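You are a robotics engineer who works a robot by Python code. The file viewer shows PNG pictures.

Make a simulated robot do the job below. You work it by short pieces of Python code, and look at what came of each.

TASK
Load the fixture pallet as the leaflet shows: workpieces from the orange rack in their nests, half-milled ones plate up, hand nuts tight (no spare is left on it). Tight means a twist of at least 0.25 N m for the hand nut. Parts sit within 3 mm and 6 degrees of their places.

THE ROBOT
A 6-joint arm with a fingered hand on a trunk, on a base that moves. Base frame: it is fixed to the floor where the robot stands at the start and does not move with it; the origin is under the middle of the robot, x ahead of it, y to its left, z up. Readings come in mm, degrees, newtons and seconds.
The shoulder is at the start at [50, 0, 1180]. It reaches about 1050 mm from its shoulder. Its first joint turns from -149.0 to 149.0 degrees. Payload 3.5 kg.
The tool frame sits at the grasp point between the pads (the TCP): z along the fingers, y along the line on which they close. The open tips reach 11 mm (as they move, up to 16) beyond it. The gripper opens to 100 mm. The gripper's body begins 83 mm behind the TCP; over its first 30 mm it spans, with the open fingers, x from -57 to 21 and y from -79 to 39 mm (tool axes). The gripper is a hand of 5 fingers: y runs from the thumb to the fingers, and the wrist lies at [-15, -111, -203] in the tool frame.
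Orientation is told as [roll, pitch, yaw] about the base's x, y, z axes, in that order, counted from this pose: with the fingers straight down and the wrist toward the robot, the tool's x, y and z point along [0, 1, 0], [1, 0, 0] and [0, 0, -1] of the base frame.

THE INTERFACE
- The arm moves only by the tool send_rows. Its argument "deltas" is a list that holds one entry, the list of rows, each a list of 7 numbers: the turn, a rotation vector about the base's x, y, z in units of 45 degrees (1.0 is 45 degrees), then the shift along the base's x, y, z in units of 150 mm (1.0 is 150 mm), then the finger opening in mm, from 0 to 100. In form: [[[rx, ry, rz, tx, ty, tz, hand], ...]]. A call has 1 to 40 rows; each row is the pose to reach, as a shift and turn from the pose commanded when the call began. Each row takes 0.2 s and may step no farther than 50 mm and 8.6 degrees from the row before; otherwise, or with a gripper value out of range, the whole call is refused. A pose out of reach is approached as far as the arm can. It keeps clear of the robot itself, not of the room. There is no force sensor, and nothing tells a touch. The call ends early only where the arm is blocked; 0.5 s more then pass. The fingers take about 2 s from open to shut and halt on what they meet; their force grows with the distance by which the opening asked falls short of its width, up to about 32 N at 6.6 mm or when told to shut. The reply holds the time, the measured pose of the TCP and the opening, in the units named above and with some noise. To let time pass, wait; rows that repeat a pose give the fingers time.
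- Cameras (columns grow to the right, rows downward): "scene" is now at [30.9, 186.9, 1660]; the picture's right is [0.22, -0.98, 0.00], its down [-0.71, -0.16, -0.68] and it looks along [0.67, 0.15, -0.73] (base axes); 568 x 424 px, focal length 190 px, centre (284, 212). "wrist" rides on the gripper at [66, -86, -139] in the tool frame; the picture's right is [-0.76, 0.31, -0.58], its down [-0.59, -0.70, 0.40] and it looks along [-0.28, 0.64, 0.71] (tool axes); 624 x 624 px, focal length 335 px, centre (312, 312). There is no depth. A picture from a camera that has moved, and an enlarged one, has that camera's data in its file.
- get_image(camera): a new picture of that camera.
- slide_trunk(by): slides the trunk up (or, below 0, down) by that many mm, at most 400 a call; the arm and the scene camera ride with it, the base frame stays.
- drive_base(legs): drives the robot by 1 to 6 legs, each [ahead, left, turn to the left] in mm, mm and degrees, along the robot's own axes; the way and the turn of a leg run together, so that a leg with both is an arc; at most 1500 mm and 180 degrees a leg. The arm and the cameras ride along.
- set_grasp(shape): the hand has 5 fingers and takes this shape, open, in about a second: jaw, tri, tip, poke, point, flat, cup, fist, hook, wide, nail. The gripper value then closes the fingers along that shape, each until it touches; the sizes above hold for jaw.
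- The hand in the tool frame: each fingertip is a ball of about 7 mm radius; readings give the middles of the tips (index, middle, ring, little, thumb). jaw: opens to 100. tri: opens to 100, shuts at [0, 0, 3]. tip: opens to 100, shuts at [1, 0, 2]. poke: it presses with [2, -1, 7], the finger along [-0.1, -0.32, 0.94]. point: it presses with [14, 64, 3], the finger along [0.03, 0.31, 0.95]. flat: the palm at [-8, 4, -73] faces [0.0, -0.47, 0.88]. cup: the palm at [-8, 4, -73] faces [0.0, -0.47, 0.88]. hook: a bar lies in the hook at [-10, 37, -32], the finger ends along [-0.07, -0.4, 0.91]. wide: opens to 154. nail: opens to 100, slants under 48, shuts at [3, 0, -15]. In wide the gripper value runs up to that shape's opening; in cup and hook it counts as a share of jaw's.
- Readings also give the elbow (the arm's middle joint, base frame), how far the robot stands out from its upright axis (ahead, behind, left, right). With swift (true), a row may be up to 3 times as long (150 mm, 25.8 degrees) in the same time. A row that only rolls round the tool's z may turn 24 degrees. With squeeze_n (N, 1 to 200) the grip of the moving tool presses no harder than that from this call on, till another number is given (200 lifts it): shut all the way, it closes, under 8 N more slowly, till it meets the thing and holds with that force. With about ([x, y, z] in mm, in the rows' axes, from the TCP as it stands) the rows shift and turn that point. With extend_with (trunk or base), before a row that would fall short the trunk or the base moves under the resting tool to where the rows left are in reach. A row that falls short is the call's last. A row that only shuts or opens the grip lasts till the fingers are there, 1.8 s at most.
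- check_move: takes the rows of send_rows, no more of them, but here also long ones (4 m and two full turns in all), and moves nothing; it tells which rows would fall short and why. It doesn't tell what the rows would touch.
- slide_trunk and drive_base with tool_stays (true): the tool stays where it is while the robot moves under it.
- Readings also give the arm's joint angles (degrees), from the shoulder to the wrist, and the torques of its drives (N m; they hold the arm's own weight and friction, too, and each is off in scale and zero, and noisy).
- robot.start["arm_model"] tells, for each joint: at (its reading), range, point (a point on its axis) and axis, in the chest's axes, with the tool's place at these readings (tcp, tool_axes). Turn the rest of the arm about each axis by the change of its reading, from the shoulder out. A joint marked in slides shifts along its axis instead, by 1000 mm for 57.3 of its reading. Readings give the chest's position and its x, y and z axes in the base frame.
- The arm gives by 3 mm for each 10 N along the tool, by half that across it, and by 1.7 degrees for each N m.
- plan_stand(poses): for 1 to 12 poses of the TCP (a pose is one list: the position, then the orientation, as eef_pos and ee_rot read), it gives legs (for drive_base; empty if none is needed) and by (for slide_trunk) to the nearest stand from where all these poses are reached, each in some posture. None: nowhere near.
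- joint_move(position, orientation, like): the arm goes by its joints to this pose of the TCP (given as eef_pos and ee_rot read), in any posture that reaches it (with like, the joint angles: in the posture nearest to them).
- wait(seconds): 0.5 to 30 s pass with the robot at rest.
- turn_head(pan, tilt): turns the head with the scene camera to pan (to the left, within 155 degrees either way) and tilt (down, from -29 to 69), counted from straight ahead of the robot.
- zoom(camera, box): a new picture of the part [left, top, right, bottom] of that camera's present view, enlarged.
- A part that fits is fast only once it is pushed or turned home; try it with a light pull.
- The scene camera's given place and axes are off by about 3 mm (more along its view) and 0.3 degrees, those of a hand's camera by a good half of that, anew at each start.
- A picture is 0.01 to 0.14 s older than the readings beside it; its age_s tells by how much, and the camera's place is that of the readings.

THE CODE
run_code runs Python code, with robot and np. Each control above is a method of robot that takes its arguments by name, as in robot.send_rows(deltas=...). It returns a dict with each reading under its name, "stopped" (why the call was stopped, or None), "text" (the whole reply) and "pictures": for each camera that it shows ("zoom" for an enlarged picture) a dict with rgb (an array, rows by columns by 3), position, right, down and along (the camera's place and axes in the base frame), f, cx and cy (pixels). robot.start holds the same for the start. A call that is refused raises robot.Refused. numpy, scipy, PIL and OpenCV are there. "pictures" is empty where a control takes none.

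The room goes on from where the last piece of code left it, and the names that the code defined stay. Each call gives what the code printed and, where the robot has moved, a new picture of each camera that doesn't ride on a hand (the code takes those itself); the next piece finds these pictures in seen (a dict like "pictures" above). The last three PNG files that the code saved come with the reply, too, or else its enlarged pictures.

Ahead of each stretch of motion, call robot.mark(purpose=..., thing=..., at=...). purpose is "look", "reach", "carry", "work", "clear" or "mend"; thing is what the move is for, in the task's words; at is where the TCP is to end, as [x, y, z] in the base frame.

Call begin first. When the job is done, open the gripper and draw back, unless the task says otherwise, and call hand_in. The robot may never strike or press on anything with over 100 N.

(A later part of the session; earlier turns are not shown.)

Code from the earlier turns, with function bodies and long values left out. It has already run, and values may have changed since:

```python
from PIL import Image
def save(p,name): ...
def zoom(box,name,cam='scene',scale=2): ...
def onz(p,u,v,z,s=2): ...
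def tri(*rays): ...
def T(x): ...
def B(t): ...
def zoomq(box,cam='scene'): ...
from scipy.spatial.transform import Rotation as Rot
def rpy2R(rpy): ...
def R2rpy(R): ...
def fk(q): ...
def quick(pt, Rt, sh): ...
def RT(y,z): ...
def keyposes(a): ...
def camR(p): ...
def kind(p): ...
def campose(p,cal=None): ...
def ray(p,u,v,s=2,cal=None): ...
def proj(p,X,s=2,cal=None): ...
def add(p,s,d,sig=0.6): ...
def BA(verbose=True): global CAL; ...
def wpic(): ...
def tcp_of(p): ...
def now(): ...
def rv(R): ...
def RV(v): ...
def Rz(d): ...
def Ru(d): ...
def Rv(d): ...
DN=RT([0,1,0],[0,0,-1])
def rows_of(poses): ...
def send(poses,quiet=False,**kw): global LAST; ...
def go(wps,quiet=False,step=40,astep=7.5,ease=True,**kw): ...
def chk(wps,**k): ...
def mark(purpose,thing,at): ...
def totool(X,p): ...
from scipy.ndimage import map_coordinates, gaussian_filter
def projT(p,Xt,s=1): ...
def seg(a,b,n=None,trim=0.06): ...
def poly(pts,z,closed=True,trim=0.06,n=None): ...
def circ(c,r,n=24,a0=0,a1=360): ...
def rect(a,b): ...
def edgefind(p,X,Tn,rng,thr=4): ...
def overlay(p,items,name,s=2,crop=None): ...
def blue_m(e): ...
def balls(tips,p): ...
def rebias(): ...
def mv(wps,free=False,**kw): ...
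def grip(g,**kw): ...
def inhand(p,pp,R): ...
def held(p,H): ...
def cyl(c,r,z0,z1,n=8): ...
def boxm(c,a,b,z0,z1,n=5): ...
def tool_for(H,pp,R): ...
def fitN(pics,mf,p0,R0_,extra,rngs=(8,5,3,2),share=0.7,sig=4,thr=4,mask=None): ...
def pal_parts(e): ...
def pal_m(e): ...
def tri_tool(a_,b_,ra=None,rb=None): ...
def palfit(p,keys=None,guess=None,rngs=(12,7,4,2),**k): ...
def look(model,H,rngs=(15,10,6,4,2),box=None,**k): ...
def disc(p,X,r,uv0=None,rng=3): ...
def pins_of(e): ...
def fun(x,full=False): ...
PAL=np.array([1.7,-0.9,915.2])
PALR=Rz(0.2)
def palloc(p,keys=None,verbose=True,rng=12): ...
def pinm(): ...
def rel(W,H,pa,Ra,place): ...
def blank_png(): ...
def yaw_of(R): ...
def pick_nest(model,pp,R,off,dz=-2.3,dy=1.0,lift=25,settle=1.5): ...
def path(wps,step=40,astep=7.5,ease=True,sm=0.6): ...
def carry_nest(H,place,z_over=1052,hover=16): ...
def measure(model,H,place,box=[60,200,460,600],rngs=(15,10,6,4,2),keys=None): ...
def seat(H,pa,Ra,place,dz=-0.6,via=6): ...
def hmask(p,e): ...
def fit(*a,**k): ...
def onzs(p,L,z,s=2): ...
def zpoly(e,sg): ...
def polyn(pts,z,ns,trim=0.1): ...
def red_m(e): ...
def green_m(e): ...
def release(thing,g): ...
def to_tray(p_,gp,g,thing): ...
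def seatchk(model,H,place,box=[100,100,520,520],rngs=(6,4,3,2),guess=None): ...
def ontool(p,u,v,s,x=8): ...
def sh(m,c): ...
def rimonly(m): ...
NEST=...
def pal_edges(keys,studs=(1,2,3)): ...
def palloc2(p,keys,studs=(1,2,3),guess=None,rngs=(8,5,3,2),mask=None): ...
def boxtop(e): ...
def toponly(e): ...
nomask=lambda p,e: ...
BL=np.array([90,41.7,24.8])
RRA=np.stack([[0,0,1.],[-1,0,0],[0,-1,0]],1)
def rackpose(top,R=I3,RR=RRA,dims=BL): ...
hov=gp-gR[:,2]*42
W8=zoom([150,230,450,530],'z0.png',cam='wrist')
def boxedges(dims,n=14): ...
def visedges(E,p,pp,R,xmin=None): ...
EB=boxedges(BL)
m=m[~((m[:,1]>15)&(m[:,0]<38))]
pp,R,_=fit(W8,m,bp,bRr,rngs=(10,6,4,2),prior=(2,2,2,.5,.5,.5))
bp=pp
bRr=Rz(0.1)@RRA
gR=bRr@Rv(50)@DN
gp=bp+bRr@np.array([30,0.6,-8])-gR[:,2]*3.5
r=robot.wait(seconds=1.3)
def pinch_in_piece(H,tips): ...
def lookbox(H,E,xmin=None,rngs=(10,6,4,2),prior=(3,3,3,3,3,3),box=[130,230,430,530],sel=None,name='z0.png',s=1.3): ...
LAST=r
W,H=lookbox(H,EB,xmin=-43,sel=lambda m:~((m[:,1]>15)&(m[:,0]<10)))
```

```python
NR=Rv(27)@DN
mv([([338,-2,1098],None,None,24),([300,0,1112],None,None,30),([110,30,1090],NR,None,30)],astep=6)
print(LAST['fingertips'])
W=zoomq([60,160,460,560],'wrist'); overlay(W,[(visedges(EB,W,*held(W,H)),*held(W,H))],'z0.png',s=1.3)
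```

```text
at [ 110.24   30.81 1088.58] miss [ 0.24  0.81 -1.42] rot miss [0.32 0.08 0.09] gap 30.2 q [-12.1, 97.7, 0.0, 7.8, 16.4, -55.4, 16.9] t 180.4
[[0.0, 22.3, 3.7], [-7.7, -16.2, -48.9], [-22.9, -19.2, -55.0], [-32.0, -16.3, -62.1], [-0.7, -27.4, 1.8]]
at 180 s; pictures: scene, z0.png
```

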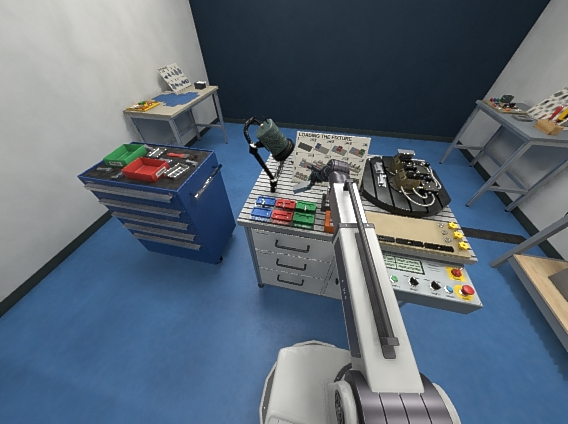

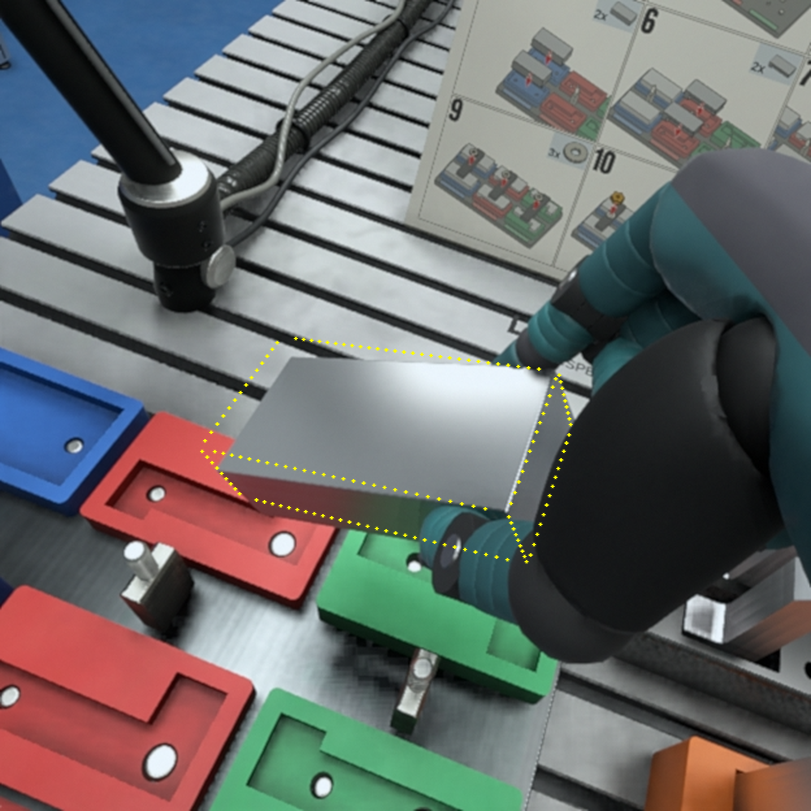

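```python
def edgescore(p,X,Tn,mask=hmask):
    if '_g2' not in p: p['_g2']=gaussian_filter(p['rgb'].astype(float),(1.5,1.5,0))
    im=p['_g2']; uv=projT(p,X); t=projT(p,X+Tn*0.2)-uv; t/=np.linalg.norm(t,axis=1,keepdims=True)+1e-9; n=np.stack([-t[:,1],t[:,0]],1)
    f=lambda q:np.stack([map_coordinates(im[...,c],[q[:,1]-.5,q[:,0]-.5],order=1,mode='nearest') for c in range(3)],-1)
    g=np.linalg.norm(f(uv+2.5*n)-f(uv-2.5*n),axis=1); return (np.minimum(g,50)*mask(p,uv)).sum()/len(g)
def pivot(H,ang,yaw=0,c=np.array([0,0,2.8])):
    Q=RV([0,0,np.radians(yaw)])@RV([0,np.radians(ang),0]); return c+Q@(H[0]-c),Q@H[1]
def track(H,E,angs=np.arange(-6,7,1.5),yaws=(-4,-2,0,2,4),box=[60,160,460,560],sel=None,name='z0.png',s=1.3,W=None,prior=(2,2,2,2,3,3)):
    W=W or zoomq(box,'wrist'); best=(-1,)
    for a_ in angs:
        for y_ in yaws:
            Hh=pivot(H,a_,y_); g=held(W,Hh); m=visedges(E,W,*g)
            if sel: m=m[sel(m)]
            sc=edgescore(W,m[:,:3]@g[1].T+g[0],m[:,3:]@g[1].T)
            if sc>best[0]: best=(sc,a_,y_,g,m)
    sc,a_,y_,g,m=best
    pp,R,_=fit(W,m,*g,rngs=(7,5,3,2),prior=prior); H=inhand(W,pp,R)
    print('search',a_,y_,'H',H[0],'lean',np.degrees(rv(H[1].T@DN)),'pinch',*pinch_in_piece(H,LAST['fingertips']),'piece tilt',np.degrees(rv(R)))
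    if name: overlay(W,[(m,pp,R)],name,s=s)
    return W,H
W,H=track(H,EB,angs=np.arange(-20,21,1.5))
g=held(W,H); _,_,ee=fit(W,lambda e:visedges(boxedges([e[0],e[1],e[2]]),W,*g),*g,extra=BL,rngs=(3,2),prior=(.3,.3,.3,1,1,1))
```

```text
fit [  79.18   30.96 1076.35] rot [-0.37  1.01 -0.17] extra [] inl 107/153 med 0.18
search -6.5 -2 H [22.09  0.13 25.03] lean [-0.58 55.11 -1.  ] pinch [30.36 21.76 -6.28] [ 31.8  -27.94  -4.95] piece tilt [  1.11 -28.03   0.82]
fit [  79.17   30.95 1076.34] rot [-0.05 -0.05 -0.04] extra [90.07 41.7  24.71] inl 106/153 med 0.19
at 180 s; pictures: z0.png
```

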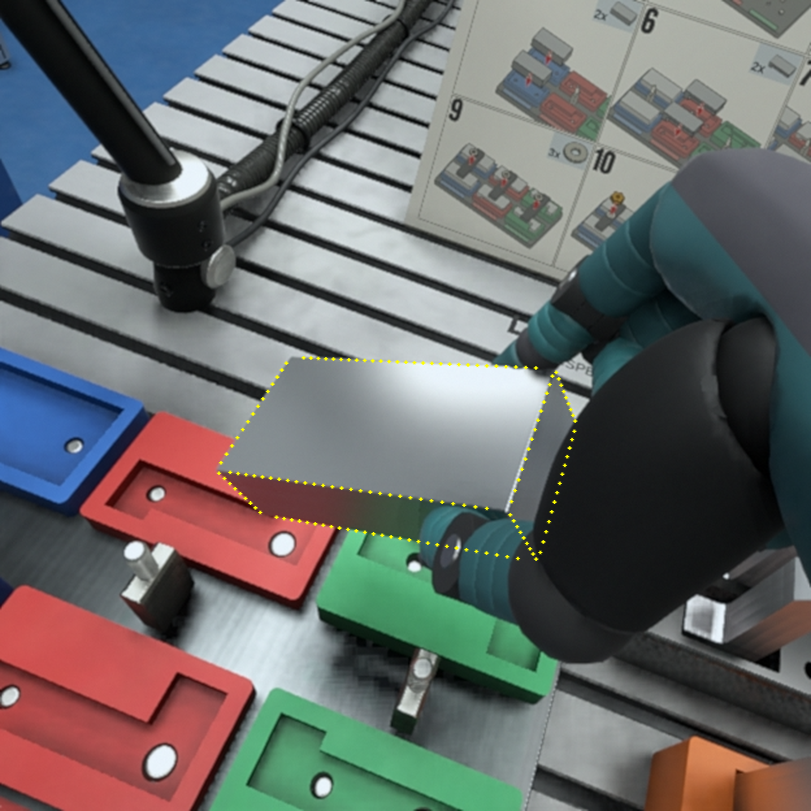

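```python
ALLN=['bB','bF','rB','rF','gB','gF']
def tilt_of(R): return np.degrees(np.arcsin(R[2,0]))      # +: the piece's +X end is higher
def edge_pose(pa,Ra,E,Epos,theta):
    """piece pose with its point E at Epos (pallet frame), tilted by theta"""
    R=Ra@Rv(-theta); return pa+Ra@np.array(Epos,float)-R@np.array(E,float),R
EBL=np.array([-45,0,-24.75]); wall=-111.8-45.65
th=tilt_of(held(W,H)[1]); print(th)
tp_,tR=tool_for(H,*edge_pose(PAL,PALR,EBL,[wall+9*np.tan(np.radians(th))+2,44,14+12],th)); print(tp_)
mv([([10,44,1050],tR,None,30),([tp_[0]+25,tp_[1],tp_[2]+25],tR,None,28),(tp_,tR,None,20)])
W,H=track(H,EB,angs=np.arange(-12,4,1.5),name=None)
pa,Ra=palloc2(W,['bB','bF','rB','rF'],studs=(1,2))
def relp(W,H,pa,Ra,E):
    pp,R=held(W,H); e=Ra.T@(pp+R@E-pa); print('edge at',e,'centre',Ra.T@(pp-pa),'rot(zyx)',Rot.from_matrix(Ra.T@R).as_euler('ZYX',degrees=True)); return e
relp(W,H,pa,Ra,EBL)
overlay(W,[(pal_edges(['bB','bF','rB','rF']),pa,Ra),(visedges(EB,W,*held(W,H)),*held(W,H))],'z0.png',s=1.3)
```

```text
28.03279907942868
[-89.97  42.25 996.43]
at [-89.55  41.19 995.87] miss [ 0.41 -1.06 -0.56] rot miss [ 0.14 -0.04  0.53] gap 29.7 q [-28.3, 89.2, 0.0, 12.2, 2.9, -44.8, 36.6] t 182.8
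fit [-120.28   41.02  983.47] rot [ 0.16  0.16 -0.  ] extra [] inl 108/153 med 0.16
search -1.5 0 H [21.73 -0.2  25.02] lean [-0.74 56.45 -1.  ] pinch [29.98 22.11 -6.75] [ 31.5  -27.58  -5.35] piece tilt [  0.45 -29.41   0.65]
fit [  1.13  -1.7  916.35] rot [-0.34 -0.09  0.11] extra [] inl 241/862 med 0.17
edge at [-148.19   43.23   23.94] centre [-121.08   42.97   67.56] rot(zyx) [  0.09 -29.32   0.7 ]
at 183 s; pictures: scene, z0.png
```

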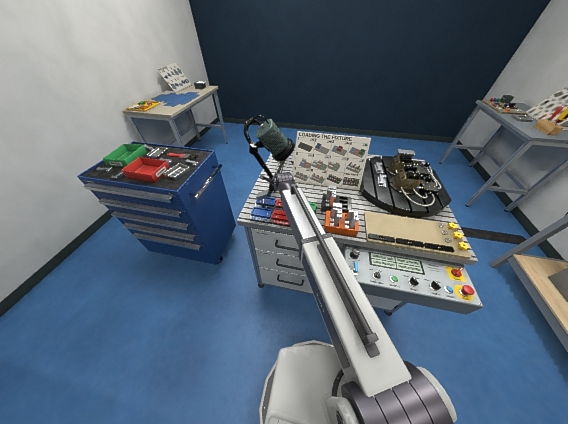

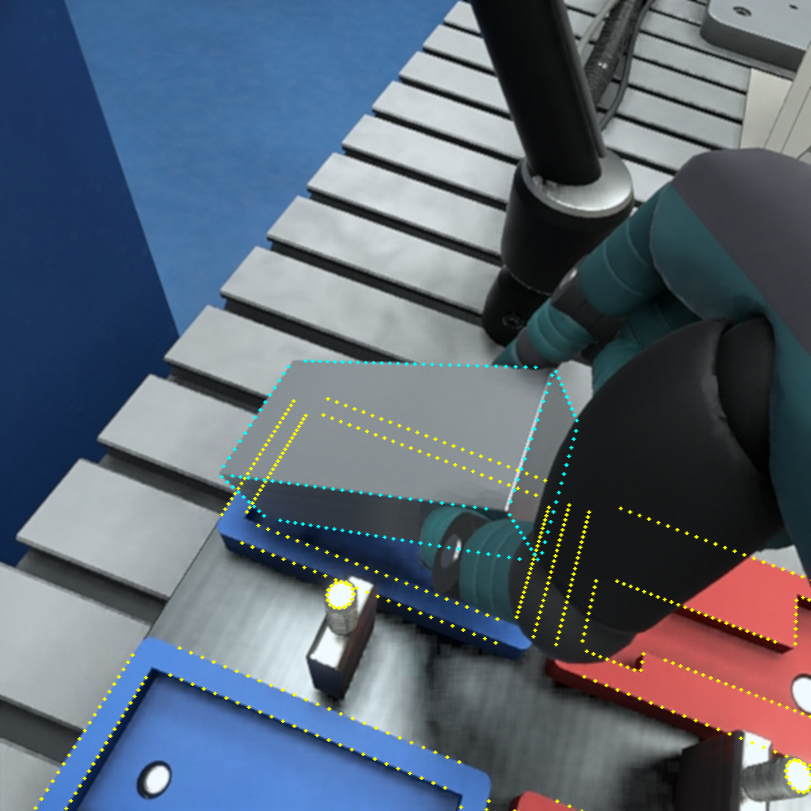

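```python
from scipy.spatial import ConvexHull
def corners(dims): return np.array([(i*dims[0]/2,j*dims[1]/2,-k*dims[2]) for i in (-1,1) for j in (-1,1) for k in (0,1)])
def maskfor(items):
    def f(p,e):
        ok=hmask(p,e)
        for C,pp,R in items:
            uv=projT(p,C@R.T+pp); h=ConvexHull(uv); ok&=(e@h.equations[:,:2].T+h.equations[:,2]).max(1)>4
        return ok
    return f
def locate(H,C,keys,own,box=[0,130,624,624],studs=(1,2,3),others=()):
    Wl=zoomq([40,150,514,624],'wrist'); mk=maskfor([(C,*held(Wl,H))]+list(others))
    pa,Ra=palloc2(Wl,keys,studs=studs,mask=mk)
    po,_,_=fit(Wl,sh(*NEST[own]),pa,Ra,free=(0,1),rngs=(3,2),mask=mk,prior=(.5,.5,1,1,1,1))
    return Wl,po,Ra
Wl,pa,Ra=locate(H,corners(BL),['bB','bF','rB','rF'],'bB')
relp(Wl,H,pa,Ra,EBL)
overlay(Wl,[(pal_edges(['bB','bF','rB','rF']),pa,Ra)],'z0.png',s=1.6)
```

```text
fit [  1.12  -1.78 916.53] rot [-0.32 -0.24  0.03] extra [] inl 349/894 med 0.26
fit [  1.15  -1.42 916.53] rot [0. 0. 0.] extra [] inl 33/200 med 0.24
edge at [-148.21   42.76   24.14] centre [-120.99   42.55   67.68] rot(zyx) [  0.17 -29.17   0.69]
at 183 s; pictures: z0.png
```

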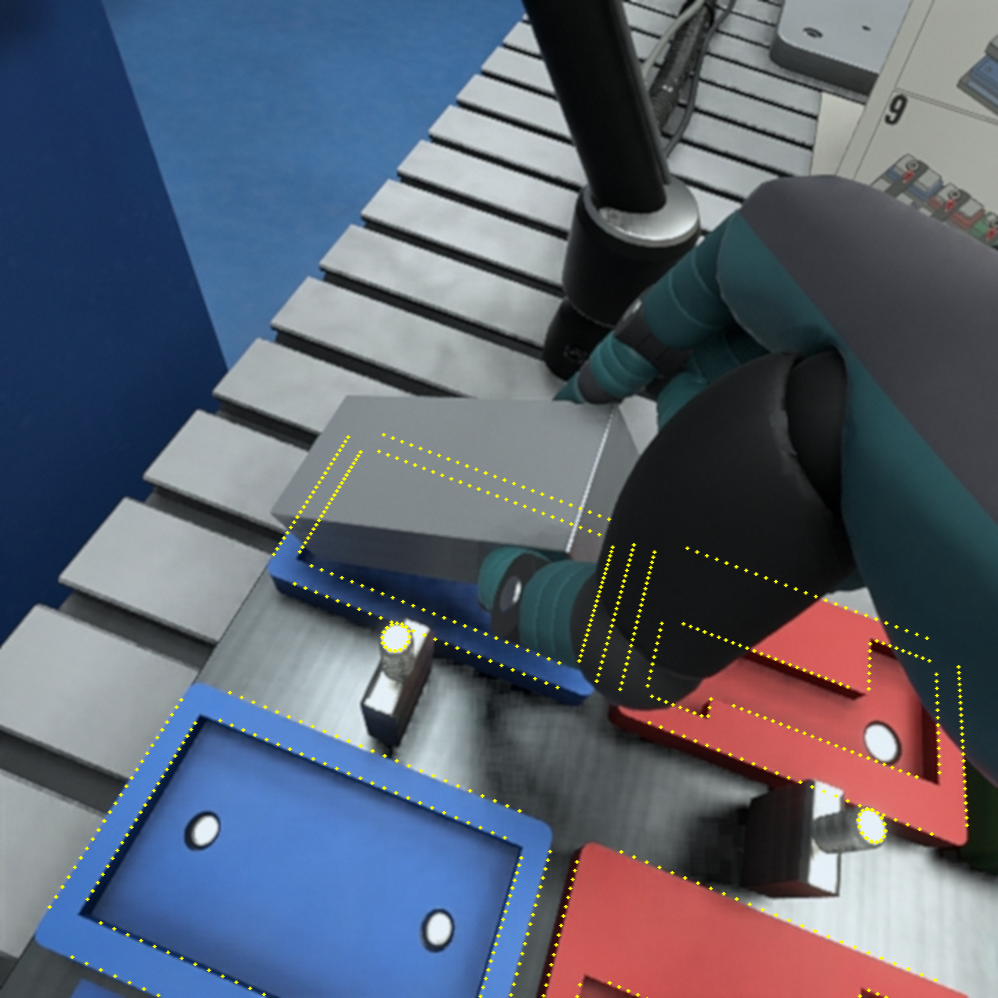

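```python
PIV=np.array([0,0,2.8])
def arc(H,pa,Ra,E,wall,v,zf,depth,thetas,margin,sgn=1,tR=None):
    """TCP poses for tipping down: the pinch stays fixed in the piece, E slides on the floor toward the wall. sgn=+1: the high end is +X"""
    P=H[1].T@(PIV-H[0]); out=[]
    for th in thetas:
        d=depth*np.tan(np.radians(max(th,0)))+margin(th)
        pp,R=edge_pose(pa,Ra,E,[wall+sgn*d,v,zf],sgn*th); out.append(pp+R@P-tR@PIV)
    return out
rebias(); th=tilt_of(held(Wl,H)[1]); mg=lambda t:np.interp(t,[6,12,25],[-0.6,0.3,1.5])
t0,tR=tool_for(H,*edge_pose(pa,Ra,EBL,[wall+9*np.tan(np.radians(th))+1.8,43.9,17],th))
pts=arc(H,pa,Ra,EBL,wall,43.9,5,9,[th,25,21,17,13],mg,tR=tR)
mv([(t0,tR,None,5),(t0-[0,0,1],tR,None,1)]+[(q,tR,None,5) for q in pts],ease=False)
W,H=track(H,EB,angs=np.arange(5,22,1.5))
Wl,pa,Ra=locate(H,corners(BL),['bB','bF','rB','rF'],'bB'); e=relp(Wl,H,pa,Ra,EBL)
```

```text
at [-82.52  43.47 959.43] miss [1.05 1.27 0.58] rot miss [0.22 0.33 0.25] gap 29.7 q [-27.8, 86.3, 0.0, 12.2, 3.4, -42.3, 36.1] t 185.0
fit [-115.01   43.56  956.08] rot [-0.84 -0.82 -0.92] extra [] inl 106/153 med 0.19
search 15.5 0 H [27.39 -0.15 17.8 ] lean [-0.1  41.77  0.17] pinch [29.74 22.54 -7.74] [ 31.6  -26.66  -6.41] piece tilt [ -0.79 -14.64  -0.57]
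fit [  1.01  -0.7  915.46] rot [-0.31 -0.06  0.13] extra [] inl 260/894 med 0.26
fit [  0.85   0.02 915.46] rot [0. 0. 0.] extra [] inl 19/200 med 0.06
edge at [-152.88   44.4     5.71] centre [-115.56   44.     40.99] rot(zyx) [ -0.89 -14.57  -0.41]
at 185 s; pictures: scene, z0.png
```

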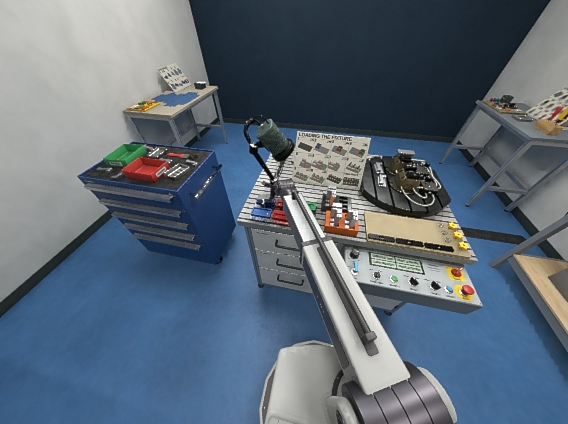

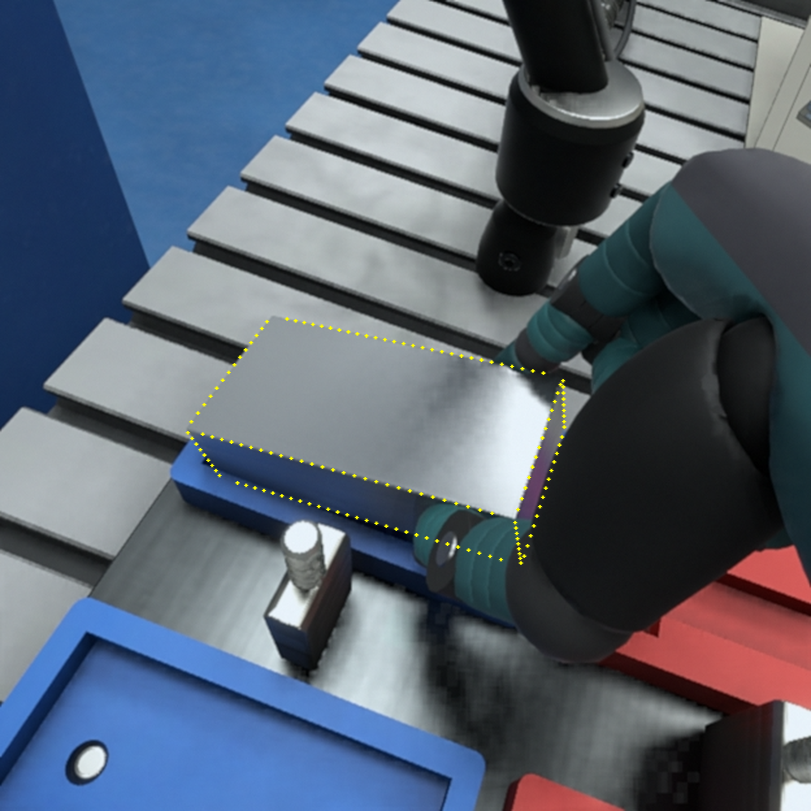

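```python
rebias(); tR=now()[1]; th=tilt_of(held(Wl,H)[1])
pts=arc(H,pa,Ra,EBL,wall,44.2,5,9,[13,10,7,4.5,2,0],lambda t:np.interp(t,[6,12,25],[-1.2,-0.3,1.5]),tR=tR)
pts[-1]=pts[-1]+[1,0,0]; pts[-2]=pts[-2]+[0.5,0,0]
mv([(q,tR,None,4) for q in pts],ease=False)
W,H=track(H,EB,angs=np.arange(6,20,1.5))
Wl,pa,Ra=locate(H,corners(BL),['bB','bF','rB','rF'],'bB'); e=relp(Wl,H,pa,Ra,EBL)
```

```text
at [-80.13  42.06 943.43] miss [ 0.26 -2.05  3.12] rot miss [-0.14  0.07  0.02] gap 30.0 q [-27.6, 84.9, 0.0, 12.2, 3.9, -40.9, 35.6] t 186.7
fit [-111.9    42.79  946.21] rot [0.86 1.17 1.71] extra [] inl 93/130 med 0.28
search 12.0 2 H [29.54  0.42 12.05] lean [-0.01 28.62  0.24] pinch [29.84 22.01 -6.8 ] [ 29.76 -27.79  -4.86] piece tilt [-0.98 -1.42 -0.69]
fit [  1.34  -2.07 915.86] rot [-0.34  0.07  0.11] extra [] inl 200/894 med 0.29
fit [  0.95  -1.38 915.86] rot [0. 0. 0.] extra [] inl 17/200 med 0.17
edge at [-156.99   45.1     4.55] centre [-112.66   44.59   30.46] rot(zyx) [-1.   -1.5  -0.62]
at 187 s; pictures: scene, z0.png
```

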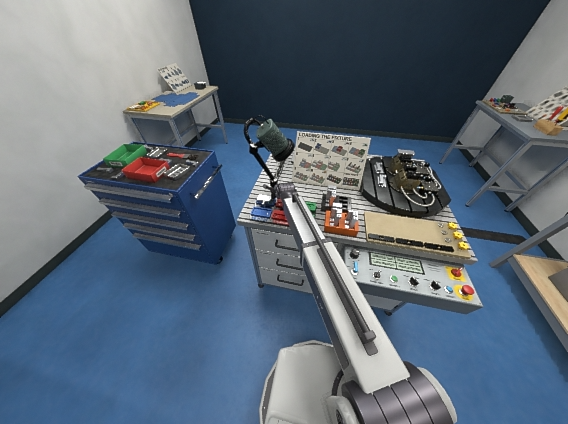

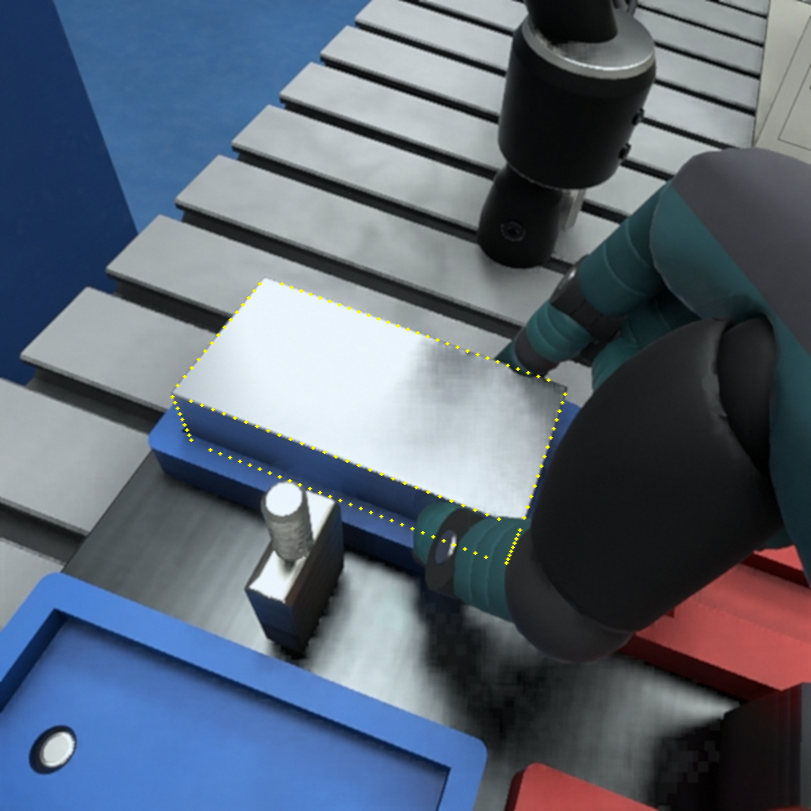

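```python
p_=release('blank',60)
bp,bRr=rackpose([264.9,3.3,1010.0],Rz(0.3))
gR=bRr@Rv(50)@DN; gp=bp+bRr@np.array([30,0.6,-8.5])-gR[:,2]*3.5; hov=gp-gR[:,2]*40
mark('reach','blank',gp)
mv([(p_+[6,0,25],None,None,18),(p_+[18,0,70],None,None,32),([40,20,1050],None,None),(hov-gR[:,2]*25+[0,0,6],gR,52),(hov,gR,52,25)])
print(LAST['fingertips'])
W=zoomq([150,230,450,530],'wrist')
selr=lambda m:~((m[:,1]>15)&(m[:,0]<38))
m=visedges(EB,W,bp,bRr,xmin=-15); m=m[selr(m)]
pp,R,_=fit(W,m,bp+[-1,0,1.5],bRr,rngs=(10,6,4,2),prior=(2,2,2,.5,.5,.5)); print(pp-bp)
overlay(W,[(m,pp,R)],'z0.png',s=1.3)
S=zoomq([240,180,305,229]); Image.fromarray(S['rgb']).save('z1.png')
```

```text
grip gap 58.5 tips [[0.1, 38.4, 3.0], [-8.9, -12.5, -33.5], [-22.3, -17.6, -42.4], [-33.4, -16.2, -52.4], [0.2, -38.3, 2.8]] at [-79.85  43.83 940.77] t 188.2
at [ 264.34  -28.58 1028.17] miss [-0.12 -0.02 -0.15] rot miss [-0.22 -0.49 -0.62] gap 51.5 q [3.2, 91.6, 0.0, 3.0, 44.8, -62.7, -117.9] t 193.3
[[0.0, 34.4, 3.1], [-8.8, -11.2, -33.0], [-22.8, -16.8, -40.4], [-33.4, -14.7, -48.9], [0.3, -33.6, 2.9]]
fit [262.79  -5.14 964.88] rot [ 0.94 -1.25 -2.11] extra [] inl 53/85 med 0.14
[-2.17  3.96 -0.12]
at 193 s; pictures: scene, z0.png, z1.png
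```

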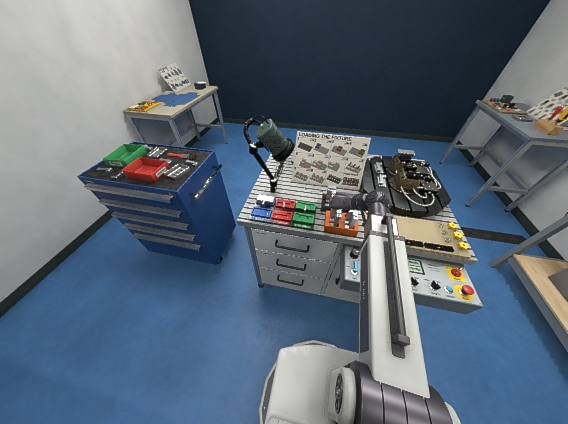

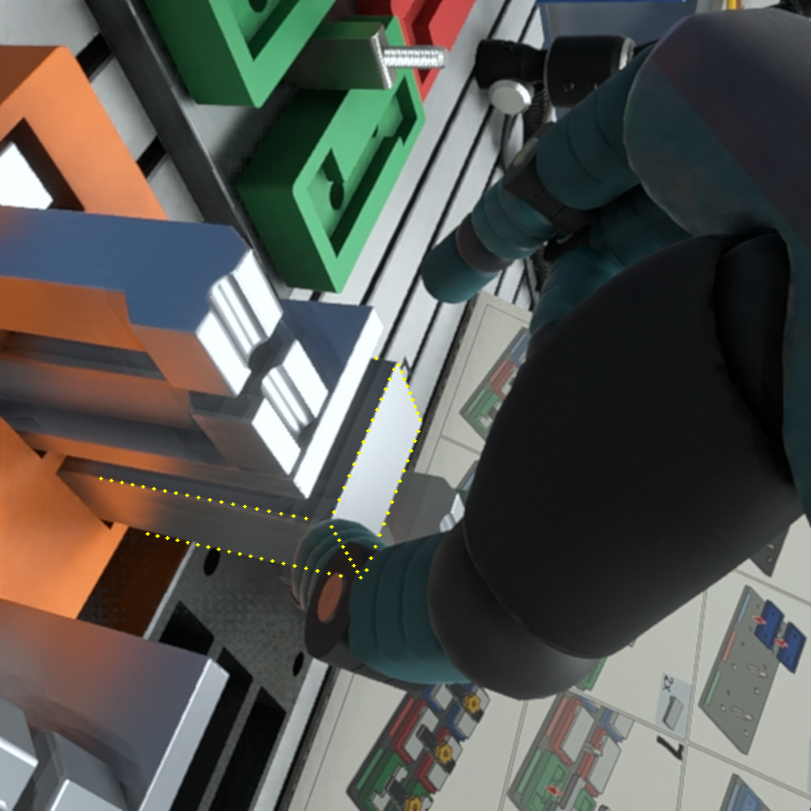

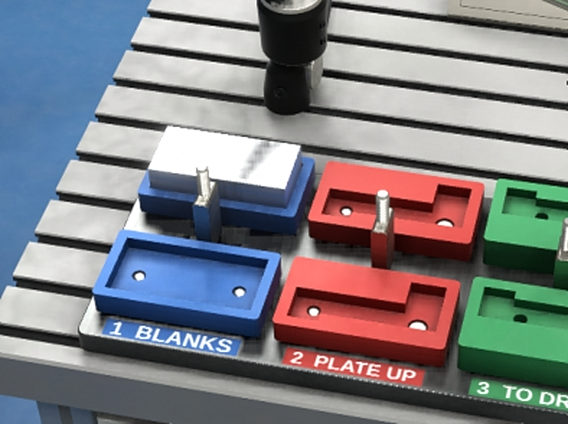

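```python
mt=m[m[:,0]>44]
pp,R,_=fit(W,mt,bp+[-0.5,0,1],bRr,free=(0,1,2),rngs=(10,6,4,2),prior=(.5,.5,.5,.5,.5,.5)); print(pp-bp)
assert np.linalg.norm(pp-bp)<4
rebias(); bp=pp
gp=bp+bRr@np.array([29,0.3,-9.5])-gR[:,2]*3.2
mv([(gp-gR[:,2]*16,gR,None,16),(gp,gR,None,10)])
grip(0); LAST=robot.wait(seconds=1.0); print(LAST['finger_gap'],LAST['fingertips'])
H=(gR.T@(bp-gp),gR.T@bRr)
mark('carry','blank',[-82,-44,938])
mv([(gp+[0,0,40],None,None,11)])
W,H=lookbox(H,EB,xmin=-43,sel=lambda m:~((m[:,1]>15)&(m[:,0]<10)),prior=(1.5,1.5,1.5,2,2,2))
```

```text
fit [264.76  -9.1  966.57] rot [0. 0. 0.] extra [] inl 26/46 med 0.18
[-0.2   0.    1.57]
at [263.69  -1.03 998.78] miss [-0.73  0.63  0.76] rot miss [ 0.06  0.39 -0.11] gap 51.5 q [3.3, 88.2, 0.0, 4.6, 47.4, -60.6, -121.4] t 194.7
grip gap 32.4 tips [[0.1, 25.6, 4.3], [-7.9, -17.2, -47.2], [-22.8, -20.2, -53.9], [-32.2, -17.3, -62.2], [0.1, -24.7, 3.3]] at [263.63  -2.04 997.9 ] t 197.2
32.4 [[0.1, 25.6, 4.3], [-8.4, -16.1, -50.4], [-22.5, -18.6, -55.0], [-32.2, -17.3, -62.2], [0.1, -24.7, 3.3]]
at [ 262.64   -1.43 1039.34] miss [-1.79  0.23  1.32] rot miss [ 0.01  0.32 -0.09] gap 32.2 q [3.2, 92.3, 0.0, 4.6, 45.7, -63.4, -118.0] t 199.5
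fit [ 260.03   -8.45 1007.28] rot [-0.48  0.55 -0.76] extra [] inl 63/113 med 0.30
H [25.99  2.45 20.06] lean [ 0.47 49.52  0.84] pinch [28.57 23.54 -9.16] [ 29.73 -25.95  -9.23]
at 200 s; pictures: scene, z0.png
```

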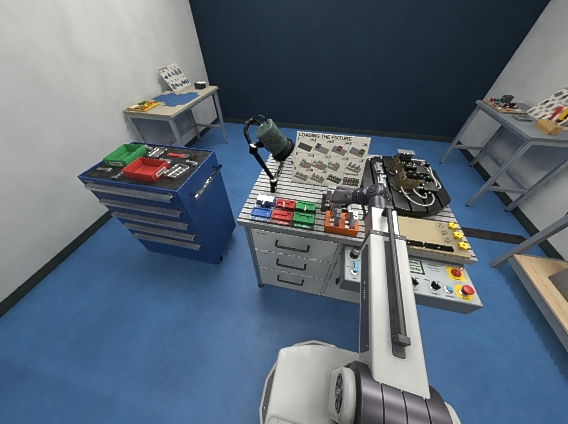

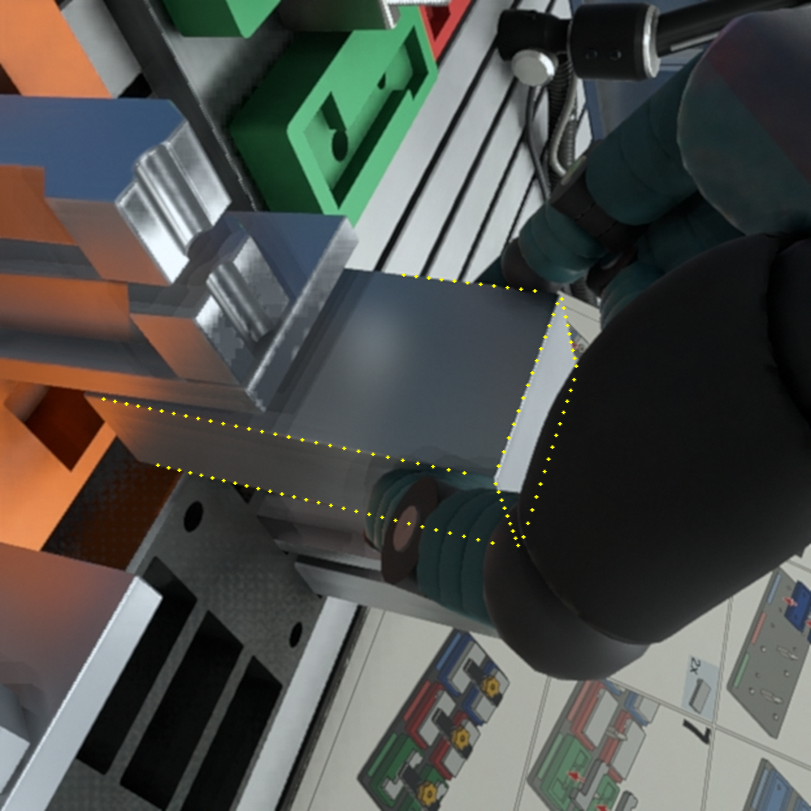

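```python
Hp=pivot(H,-6.5); lean=np.degrees(rv(Hp[1].T@DN))[1]; th=lean-25
tp_,tR=tool_for(Hp,*edge_pose(PAL,PALR,EBL,[wall+9*np.tan(np.radians(th))+2,-44,14+16],th)); print(th,tp_)
mv([([263,-2,1098],None,None,24),([225,-10,1110],None,None,30),([60,-44,1070],tR,None,30),([tp_[0]+25,tp_[1],tp_[2]+25],tR,None,28),(tp_,tR,None,20)],astep=6)
W,H=track(Hp,EB,angs=np.arange(-15,9,1.5),name=None)
Wl,pa,Ra=locate(H,corners(BL),['bF','rB','rF'],'bF'); e=relp(Wl,H,pa,Ra,EBL)
overlay(Wl,[(pal_edges(['bF','rB','rF']),pa,Ra),(visedges(EB,Wl,*held(Wl,H)),*held(Wl,H))],'z0.png',s=1.5)
```

```text
31.022789189772176 [ -91.03  -47.27 1000.24]
at [-93.  -48.1 999.5] miss [-1.97 -0.82 -0.75] rot miss [-0.19  0.23  0.24] gap 32.1 q [-32.6, 89.7, 0.0, 7.9, -1.7, -45.7, 40.4] t 206.7
fit [-124.64  -45.1   990.05] rot [0.79 0.23 1.38] extra [] inl 113/153 med 0.13
search 1.5 4 H [24.52  3.68 22.01] lean [ 1.47 54.28  3.16] pinch [29.06 22.38 -8.12] [ 29.76 -26.56  -8.56] piece tilt [ -1.56 -29.08  -1.46]
fit [ -0.35  -1.79 915.41] rot [-0.45 -0.28 -0.16] extra [] inl 176/694 med 0.19
fit [ -0.54  -1.73 915.41] rot [0. 0. 0.] extra [] inl 40/200 med 0.10
edge at [-151.28  -43.51   31.51] centre [-123.77  -43.87   74.88] rot(zyx) [ -1.44 -28.81  -0.79]
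at 207 s; pictures: scene, z0.png
```

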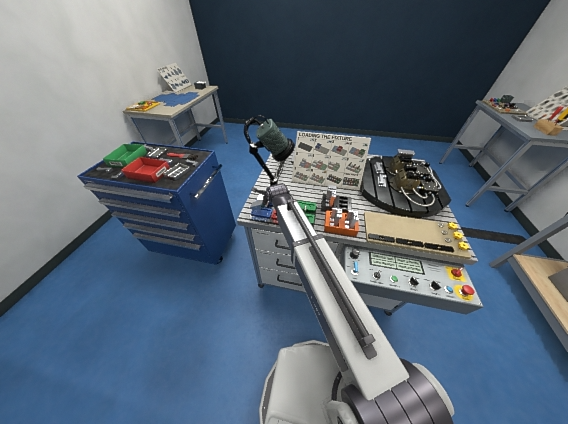

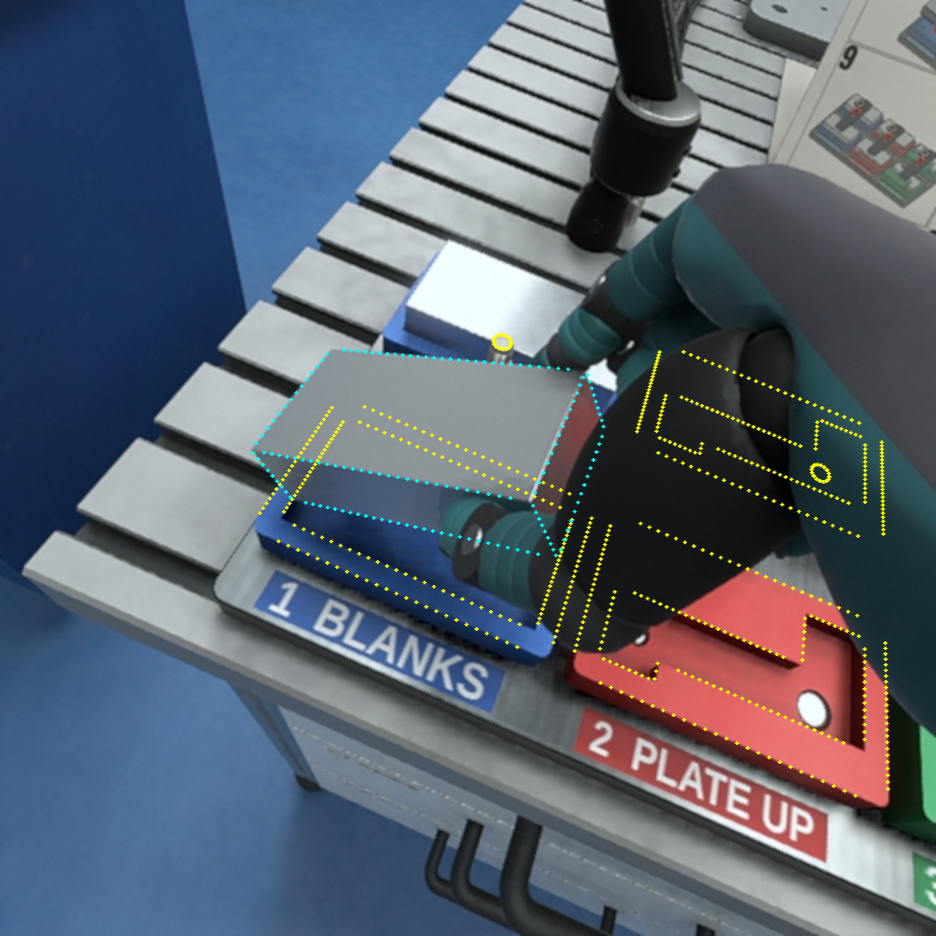

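```python
rebias(); th=tilt_of(held(Wl,H)[1])
t0,tR=tool_for(H,*edge_pose(pa,Ra,EBL,[wall+9*np.tan(np.radians(th))+1.5,-44,17],th))
pts=arc(H,pa,Ra,EBL,wall,-44,5,9,[th,25,21,17,13],mg,tR=tR)
mv([(t0,tR,None,7),(t0-[0,0,1],tR,None,1)]+[(q,tR,None,5) for q in pts],ease=False)
W,H=track(H,EB,angs=np.arange(5,22,1.5))
Wl,pa,Ra=locate(H,corners(BL),['bF','rB','rF'],'bF'); e=relp(Wl,H,pa,Ra,EBL)
assert e[2]<8 and abs(e[1]+44)<1.6
rebias(); tR=now()[1]
pts=arc(H,pa,Ra,EBL,wall,-44,5,9,[13,10,7,4.5,2,0.5],lambda t:np.interp(t,[6,12,25],[-1.2,-0.3,1.5]),tR=tR)
pts[-1]=pts[-1]+[1,0,0]; pts[-2]=pts[-2]+[0.5,0,0]
mv([(q,tR,None,4) for q in pts],ease=False)
W,H=track(H,EB,angs=np.arange(6,20,1.5))
Wl,pa,Ra=locate(H,corners(BL),['bF','rB','rF'],'bF'); e=relp(Wl,H,pa,Ra,EBL)
```

```text
at [-83.19 -45.59 957.2 ] miss [1.78 2.09 1.92] rot miss [-0.02  0.34 -0.18] gap 32.5 q [-31.6, 85.6, 0.0, 7.8, 0.6, -40.9, 36.7] t 209.2
fit [-114.7   -43.71  955.53] rot [0.86 1.51 1.5 ] extra [] inl 107/153 med 0.22
search 14.0 0 H [27.63  3.48 14.95] lean [ 1.03 38.81  1.29] pinch [29.26 23.59 -8.96] [ 28.82 -26.17  -7.78] piece tilt [ -0.08 -13.55   1.83]
fit [  1.04   0.46 915.32] rot [-0.05  0.    0.03] extra [] inl 111/694 med 0.12
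fit [  0.82   0.48 915.32] rot [0. 0. 0.] extra [] inl 26/200 med 0.10
edge at [-153.63  -44.94    5.56] centre [-115.7   -43.76   40.16] rot(zyx) [  1.62 -13.55  -0.24]
at [-81.54 -47.4  943.95] miss [-0.22 -0.74  3.58] rot miss [ 0.15  0.11 -0.1 ] gap 33.2 q [-31.5, 84.3, 0.0, 7.8, 0.8, -39.6, 36.6] t 210.4
fit [-112.45  -44.3   947.  ] rot [1.54 0.96 0.45] extra [] inl 99/130 med 0.22
search 9.0 2 H [29.03  4.69 10.48] lean [ 0.16 28.88  2.41] pinch [28.99 22.99 -8.56] [ 29.96 -27.55  -5.91] piece tilt [ 0.41 -3.48  0.54]
fit [  1.34  -0.88 914.74] rot [-1.38 -0.06 -0.05] extra [] inl 93/694 med 0.15
fit [  1.25  -0.86 914.74] rot [0. 0. 0.] extra [] inl 21/200 med 0.11
edge at [-157.22  -43.36    3.92] centre [-113.78  -43.91   31.31] rot(zyx) [ 0.29 -3.44  1.77]
at 210 s; pictures: scene, z0.png
```

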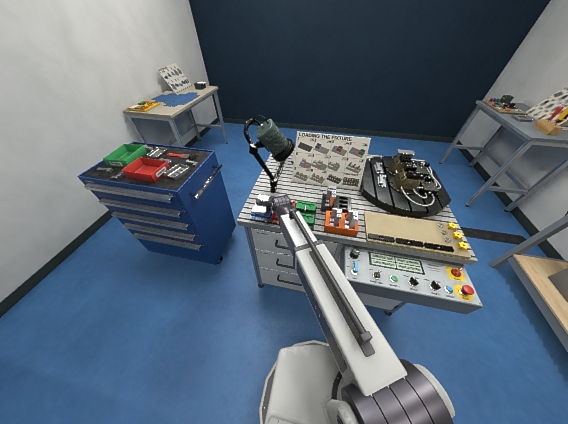

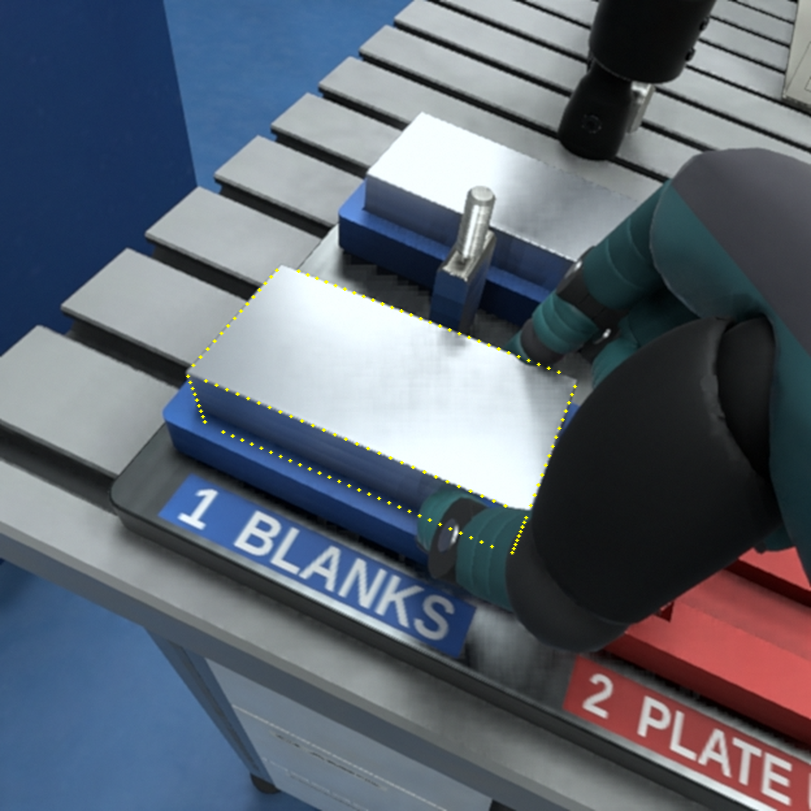

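```python
p_=release('blank',58)
RRH=np.stack([[0,0,-1.],[-1,0,0],[0,1,0]],1)   # half-milled piece: X (toward leg) down, Y (leg) to the left, Z (plate) to the back
print(np.linalg.det(RRH))
HL=np.array([90,41.7,7.5])
def halfpose(top,lean=4.0):
    Rp=Ru(lean)@RRH; return np.array(top)+Rp@np.array([45,0,3.75]),Rp
hp,hR=halfpose([339.1,-26.3,1010.5])
for a_ in (24,28,31,34):
    gR=Ru(-a_)@Rz(90)@DN; gp=hp+hR@np.array([-25,0,-5.5])-gR[:,2]*3
    hov=gp-gR[:,2]*45
    L_=[quick(q,gR,np.array([*T(np.array([191.2,-684.7,0]))[:2]+[0,51],1180.])) for q in (hov,gp,gp+[0,0,35])]
    print(a_,np.array(L_).round(1).tolist(),chk([(p_+[10,0,70],None,None),([100,-40,1060],None,None),(hov+[0,5,20],gR,52),(hov,gR,52)])[:300])
```

```text
grip gap 54.8 tips [[-0.5, 36.3, 3.9], [-8.6, -12.1, -32.0], [-24.0, -17.3, -41.7], [-32.8, -16.2, -49.5], [0.3, -36.8, 2.4]] at [-81.55 -47.48 939.43] t 212.4
1.0
24 [[775.7, 92.5, 115.9], [756.9, 89.4, 113.6], [757.3, 92.1, 115.7]] would fall short: row 16, 17, 18, 19, 20 (row 16: the arm would meet the robot's body; short by 14.0 mm and 5.0 degrees; no clear posture reaches the last pose from here; it does with the base 318.0 mm ahead and -318.0 to the left; it does with the tool turned by [11.0, -28.0, 0.0] degrees about the
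28 [[790.5, 91.8, 118.4], [769.3, 88.9, 116.2], [769.4, 91.5, 118.3]] would fall short: row 16, 17, 18, 19, 20 (row 16: the arm would meet the robot's body; short by 15.0 mm and 5.0 degrees; no clear posture reaches the last pose from here; it does with the base 318.0 mm ahead and -318.0 to the left; with extend_with the robot looks for a place from which the rows are
31 [[801.2, 91.3, 120.2], [778.4, 88.5, 118.2], [778.2, 91.1, 120.2]] would fall short: row 16, 17, 18, 19, 20 (row 16: the arm would meet the robot's body; short by 15.0 mm and 5.0 degrees; no clear posture reaches the last pose from here; it does with the base 318.0 mm ahead and -318.0 to the left; with extend_with the robot looks for a place from which the rows are
34 [[811.7, 90.7, 122.1], [787.1, 88.0, 120.1], [786.7, 90.6, 122.1]] would fall short: row 16, 17, 18, 19, 20 (row 16: the arm would meet the robot's body; short by 14.0 mm and 5.0 degrees; no clear posture reaches the last pose from here; it does with the base 318.0 mm ahead and -318.0 to the left; with extend_with the robot looks for a place from which the rows are
at 212 s; pictures: scene
```

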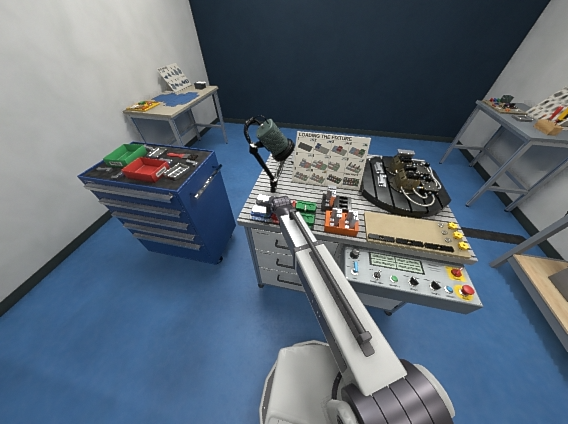

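```python
SH=np.array([*T(np.array([191.2,-684.7,0]))[:2]+[0,51],1180.]); print(SH)
def chk2(wps,**k):
    ps=path(wps,**k)
    if len(ps)>40: ps=ps[::2]+[ps[-1]]
    t=robot.check_move(deltas=[rows_of(ps)])['text']; return len(ps),t.split('\n')[0][:260]
for u_ in (339.1,265):
  hp,hR=halfpose([u_,-26.3,1010.5])
  for a_ in (5,10,14,18,21):
    gR=Ru(-a_)@Rz(90)@DN; gp=hp+hR@np.array([-25,0,-5.5])-gR[:,2]*3
    hov=gp-gR[:,2]*40
    print(u_,a_,np.array([quick(q,gR,SH)[2] for q in (hov,gp,gp+[0,0,35])]).round(1),chk2([(p_+[10,0,70],None,None),([100,-40,1060],None,None),(hov+[0,0,10],gR,52),(hov,gR,52),(gp,gR,52),(gp+[0,0,80],gR,52)]))
```

```text
[ 342.94 -678.37 1180.  ]
339.1 5 [102.9 100.3 102.6] (23, "would fall short: row 16, 17, 18, 19, 20, 21, 22, 23 (row 16: the arm would meet the robot's body; short by 6.0 mm and 2.0 degrees; no clear posture reaches the last pose from here; it does with the base 318.0 mm ahead and -318.0 to the left and the trunk move")
339.1 10 [106.3 103.9 106.1] (23, "would fall short: row 16, 17, 18, 19, 20, 21, 22, 23 (row 16: the arm would meet the robot's body; short by 9.0 mm and 3.0 degrees; no clear posture reaches the last pose from here; it does with the base 318.0 mm ahead and -318.0 to the left and the trunk move")
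339.1 14 [109.1 106.7 108.9] (23, "would fall short: row 16, 17, 18, 19, 20, 21, 22, 23 (row 16: the arm would meet the robot's body; short by 10.0 mm and 4.0 degrees; no clear posture reaches the last pose from here; it does with the base 318.0 mm ahead and -318.0 to the left and the trunk mov")
339.1 18 [111.7 109.5 111.7] (23, "would fall short: row 16, 17, 18, 19, 20, 21, 22, 23 (row 16: the arm would meet the robot's body; short by 11.0 mm and 4.0 degrees; no clear posture reaches the last pose from here; it does with the base 318.0 mm ahead and -318.0 to the left and the trunk mov")
339.1 21 [113.7 111.5 113.7] (23, "would fall short: row 16, 17, 18, 19, 20, 21, 22, 23 (row 16: the arm would meet the robot's body; short by 11.0 mm and 4.0 degrees; no clear posture reaches the last pose from here; it does with the base 318.0 mm ahead and -318.0 to the left; it does with the")
265 5 [99.2 96.6 98.9] (23, "would fall short: row 17, 18, 19, 20, 21, 22, 23 (row 17: the arm would meet the robot's body; short by 9.0 mm and 5.0 degrees; no clear posture reaches the last pose from here; it does with the base 0.0 mm ahead and -300.0 to the left; it does with the tool t")
265 10 [102.8 100.3 102.6] (23, "would fall short: row 17, 18, 19, 20, 21, 22, 23 (row 17: the arm would meet the robot's body; short by 12.0 mm and 6.0 degrees; no clear posture reaches the last pose from here; it does with the base 318.0 mm ahead and -318.0 to the left; it does with the too")
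265 14 [105.6 103.2 105.4] (23, "would fall short: row 17, 18, 19, 20, 21, 22, 23 (row 17: the arm would meet the robot's body; short by 13.0 mm and 7.0 degrees; no clear posture reaches the last pose from here; it does with the base 318.0 mm ahead and -318.0 to the left; it does with the too")
265 18 [108.3 106.  108.2] (23, "would fall short: row 17, 18, 19, 20, 21, 22, 23 (row 17: the arm would meet the robot's body; short by 14.0 mm and 7.0 degrees; no clear posture reaches the last pose from here; it does with the base 318.0 mm ahead and -318.0 to the left; it does with the too")
265 21 [110.3 108.1 110.2] (23, "would fall short: row 17, 18, 19, 20, 21, 22, 23 (row 17: the arm would meet the robot's body; short by 15.0 mm and 8.0 degrees; no clear posture reaches the last pose from here; it does with the base 318.0 mm ahead and -318.0 to the left; it does with the too")
at 212 s; pictures: scene
```

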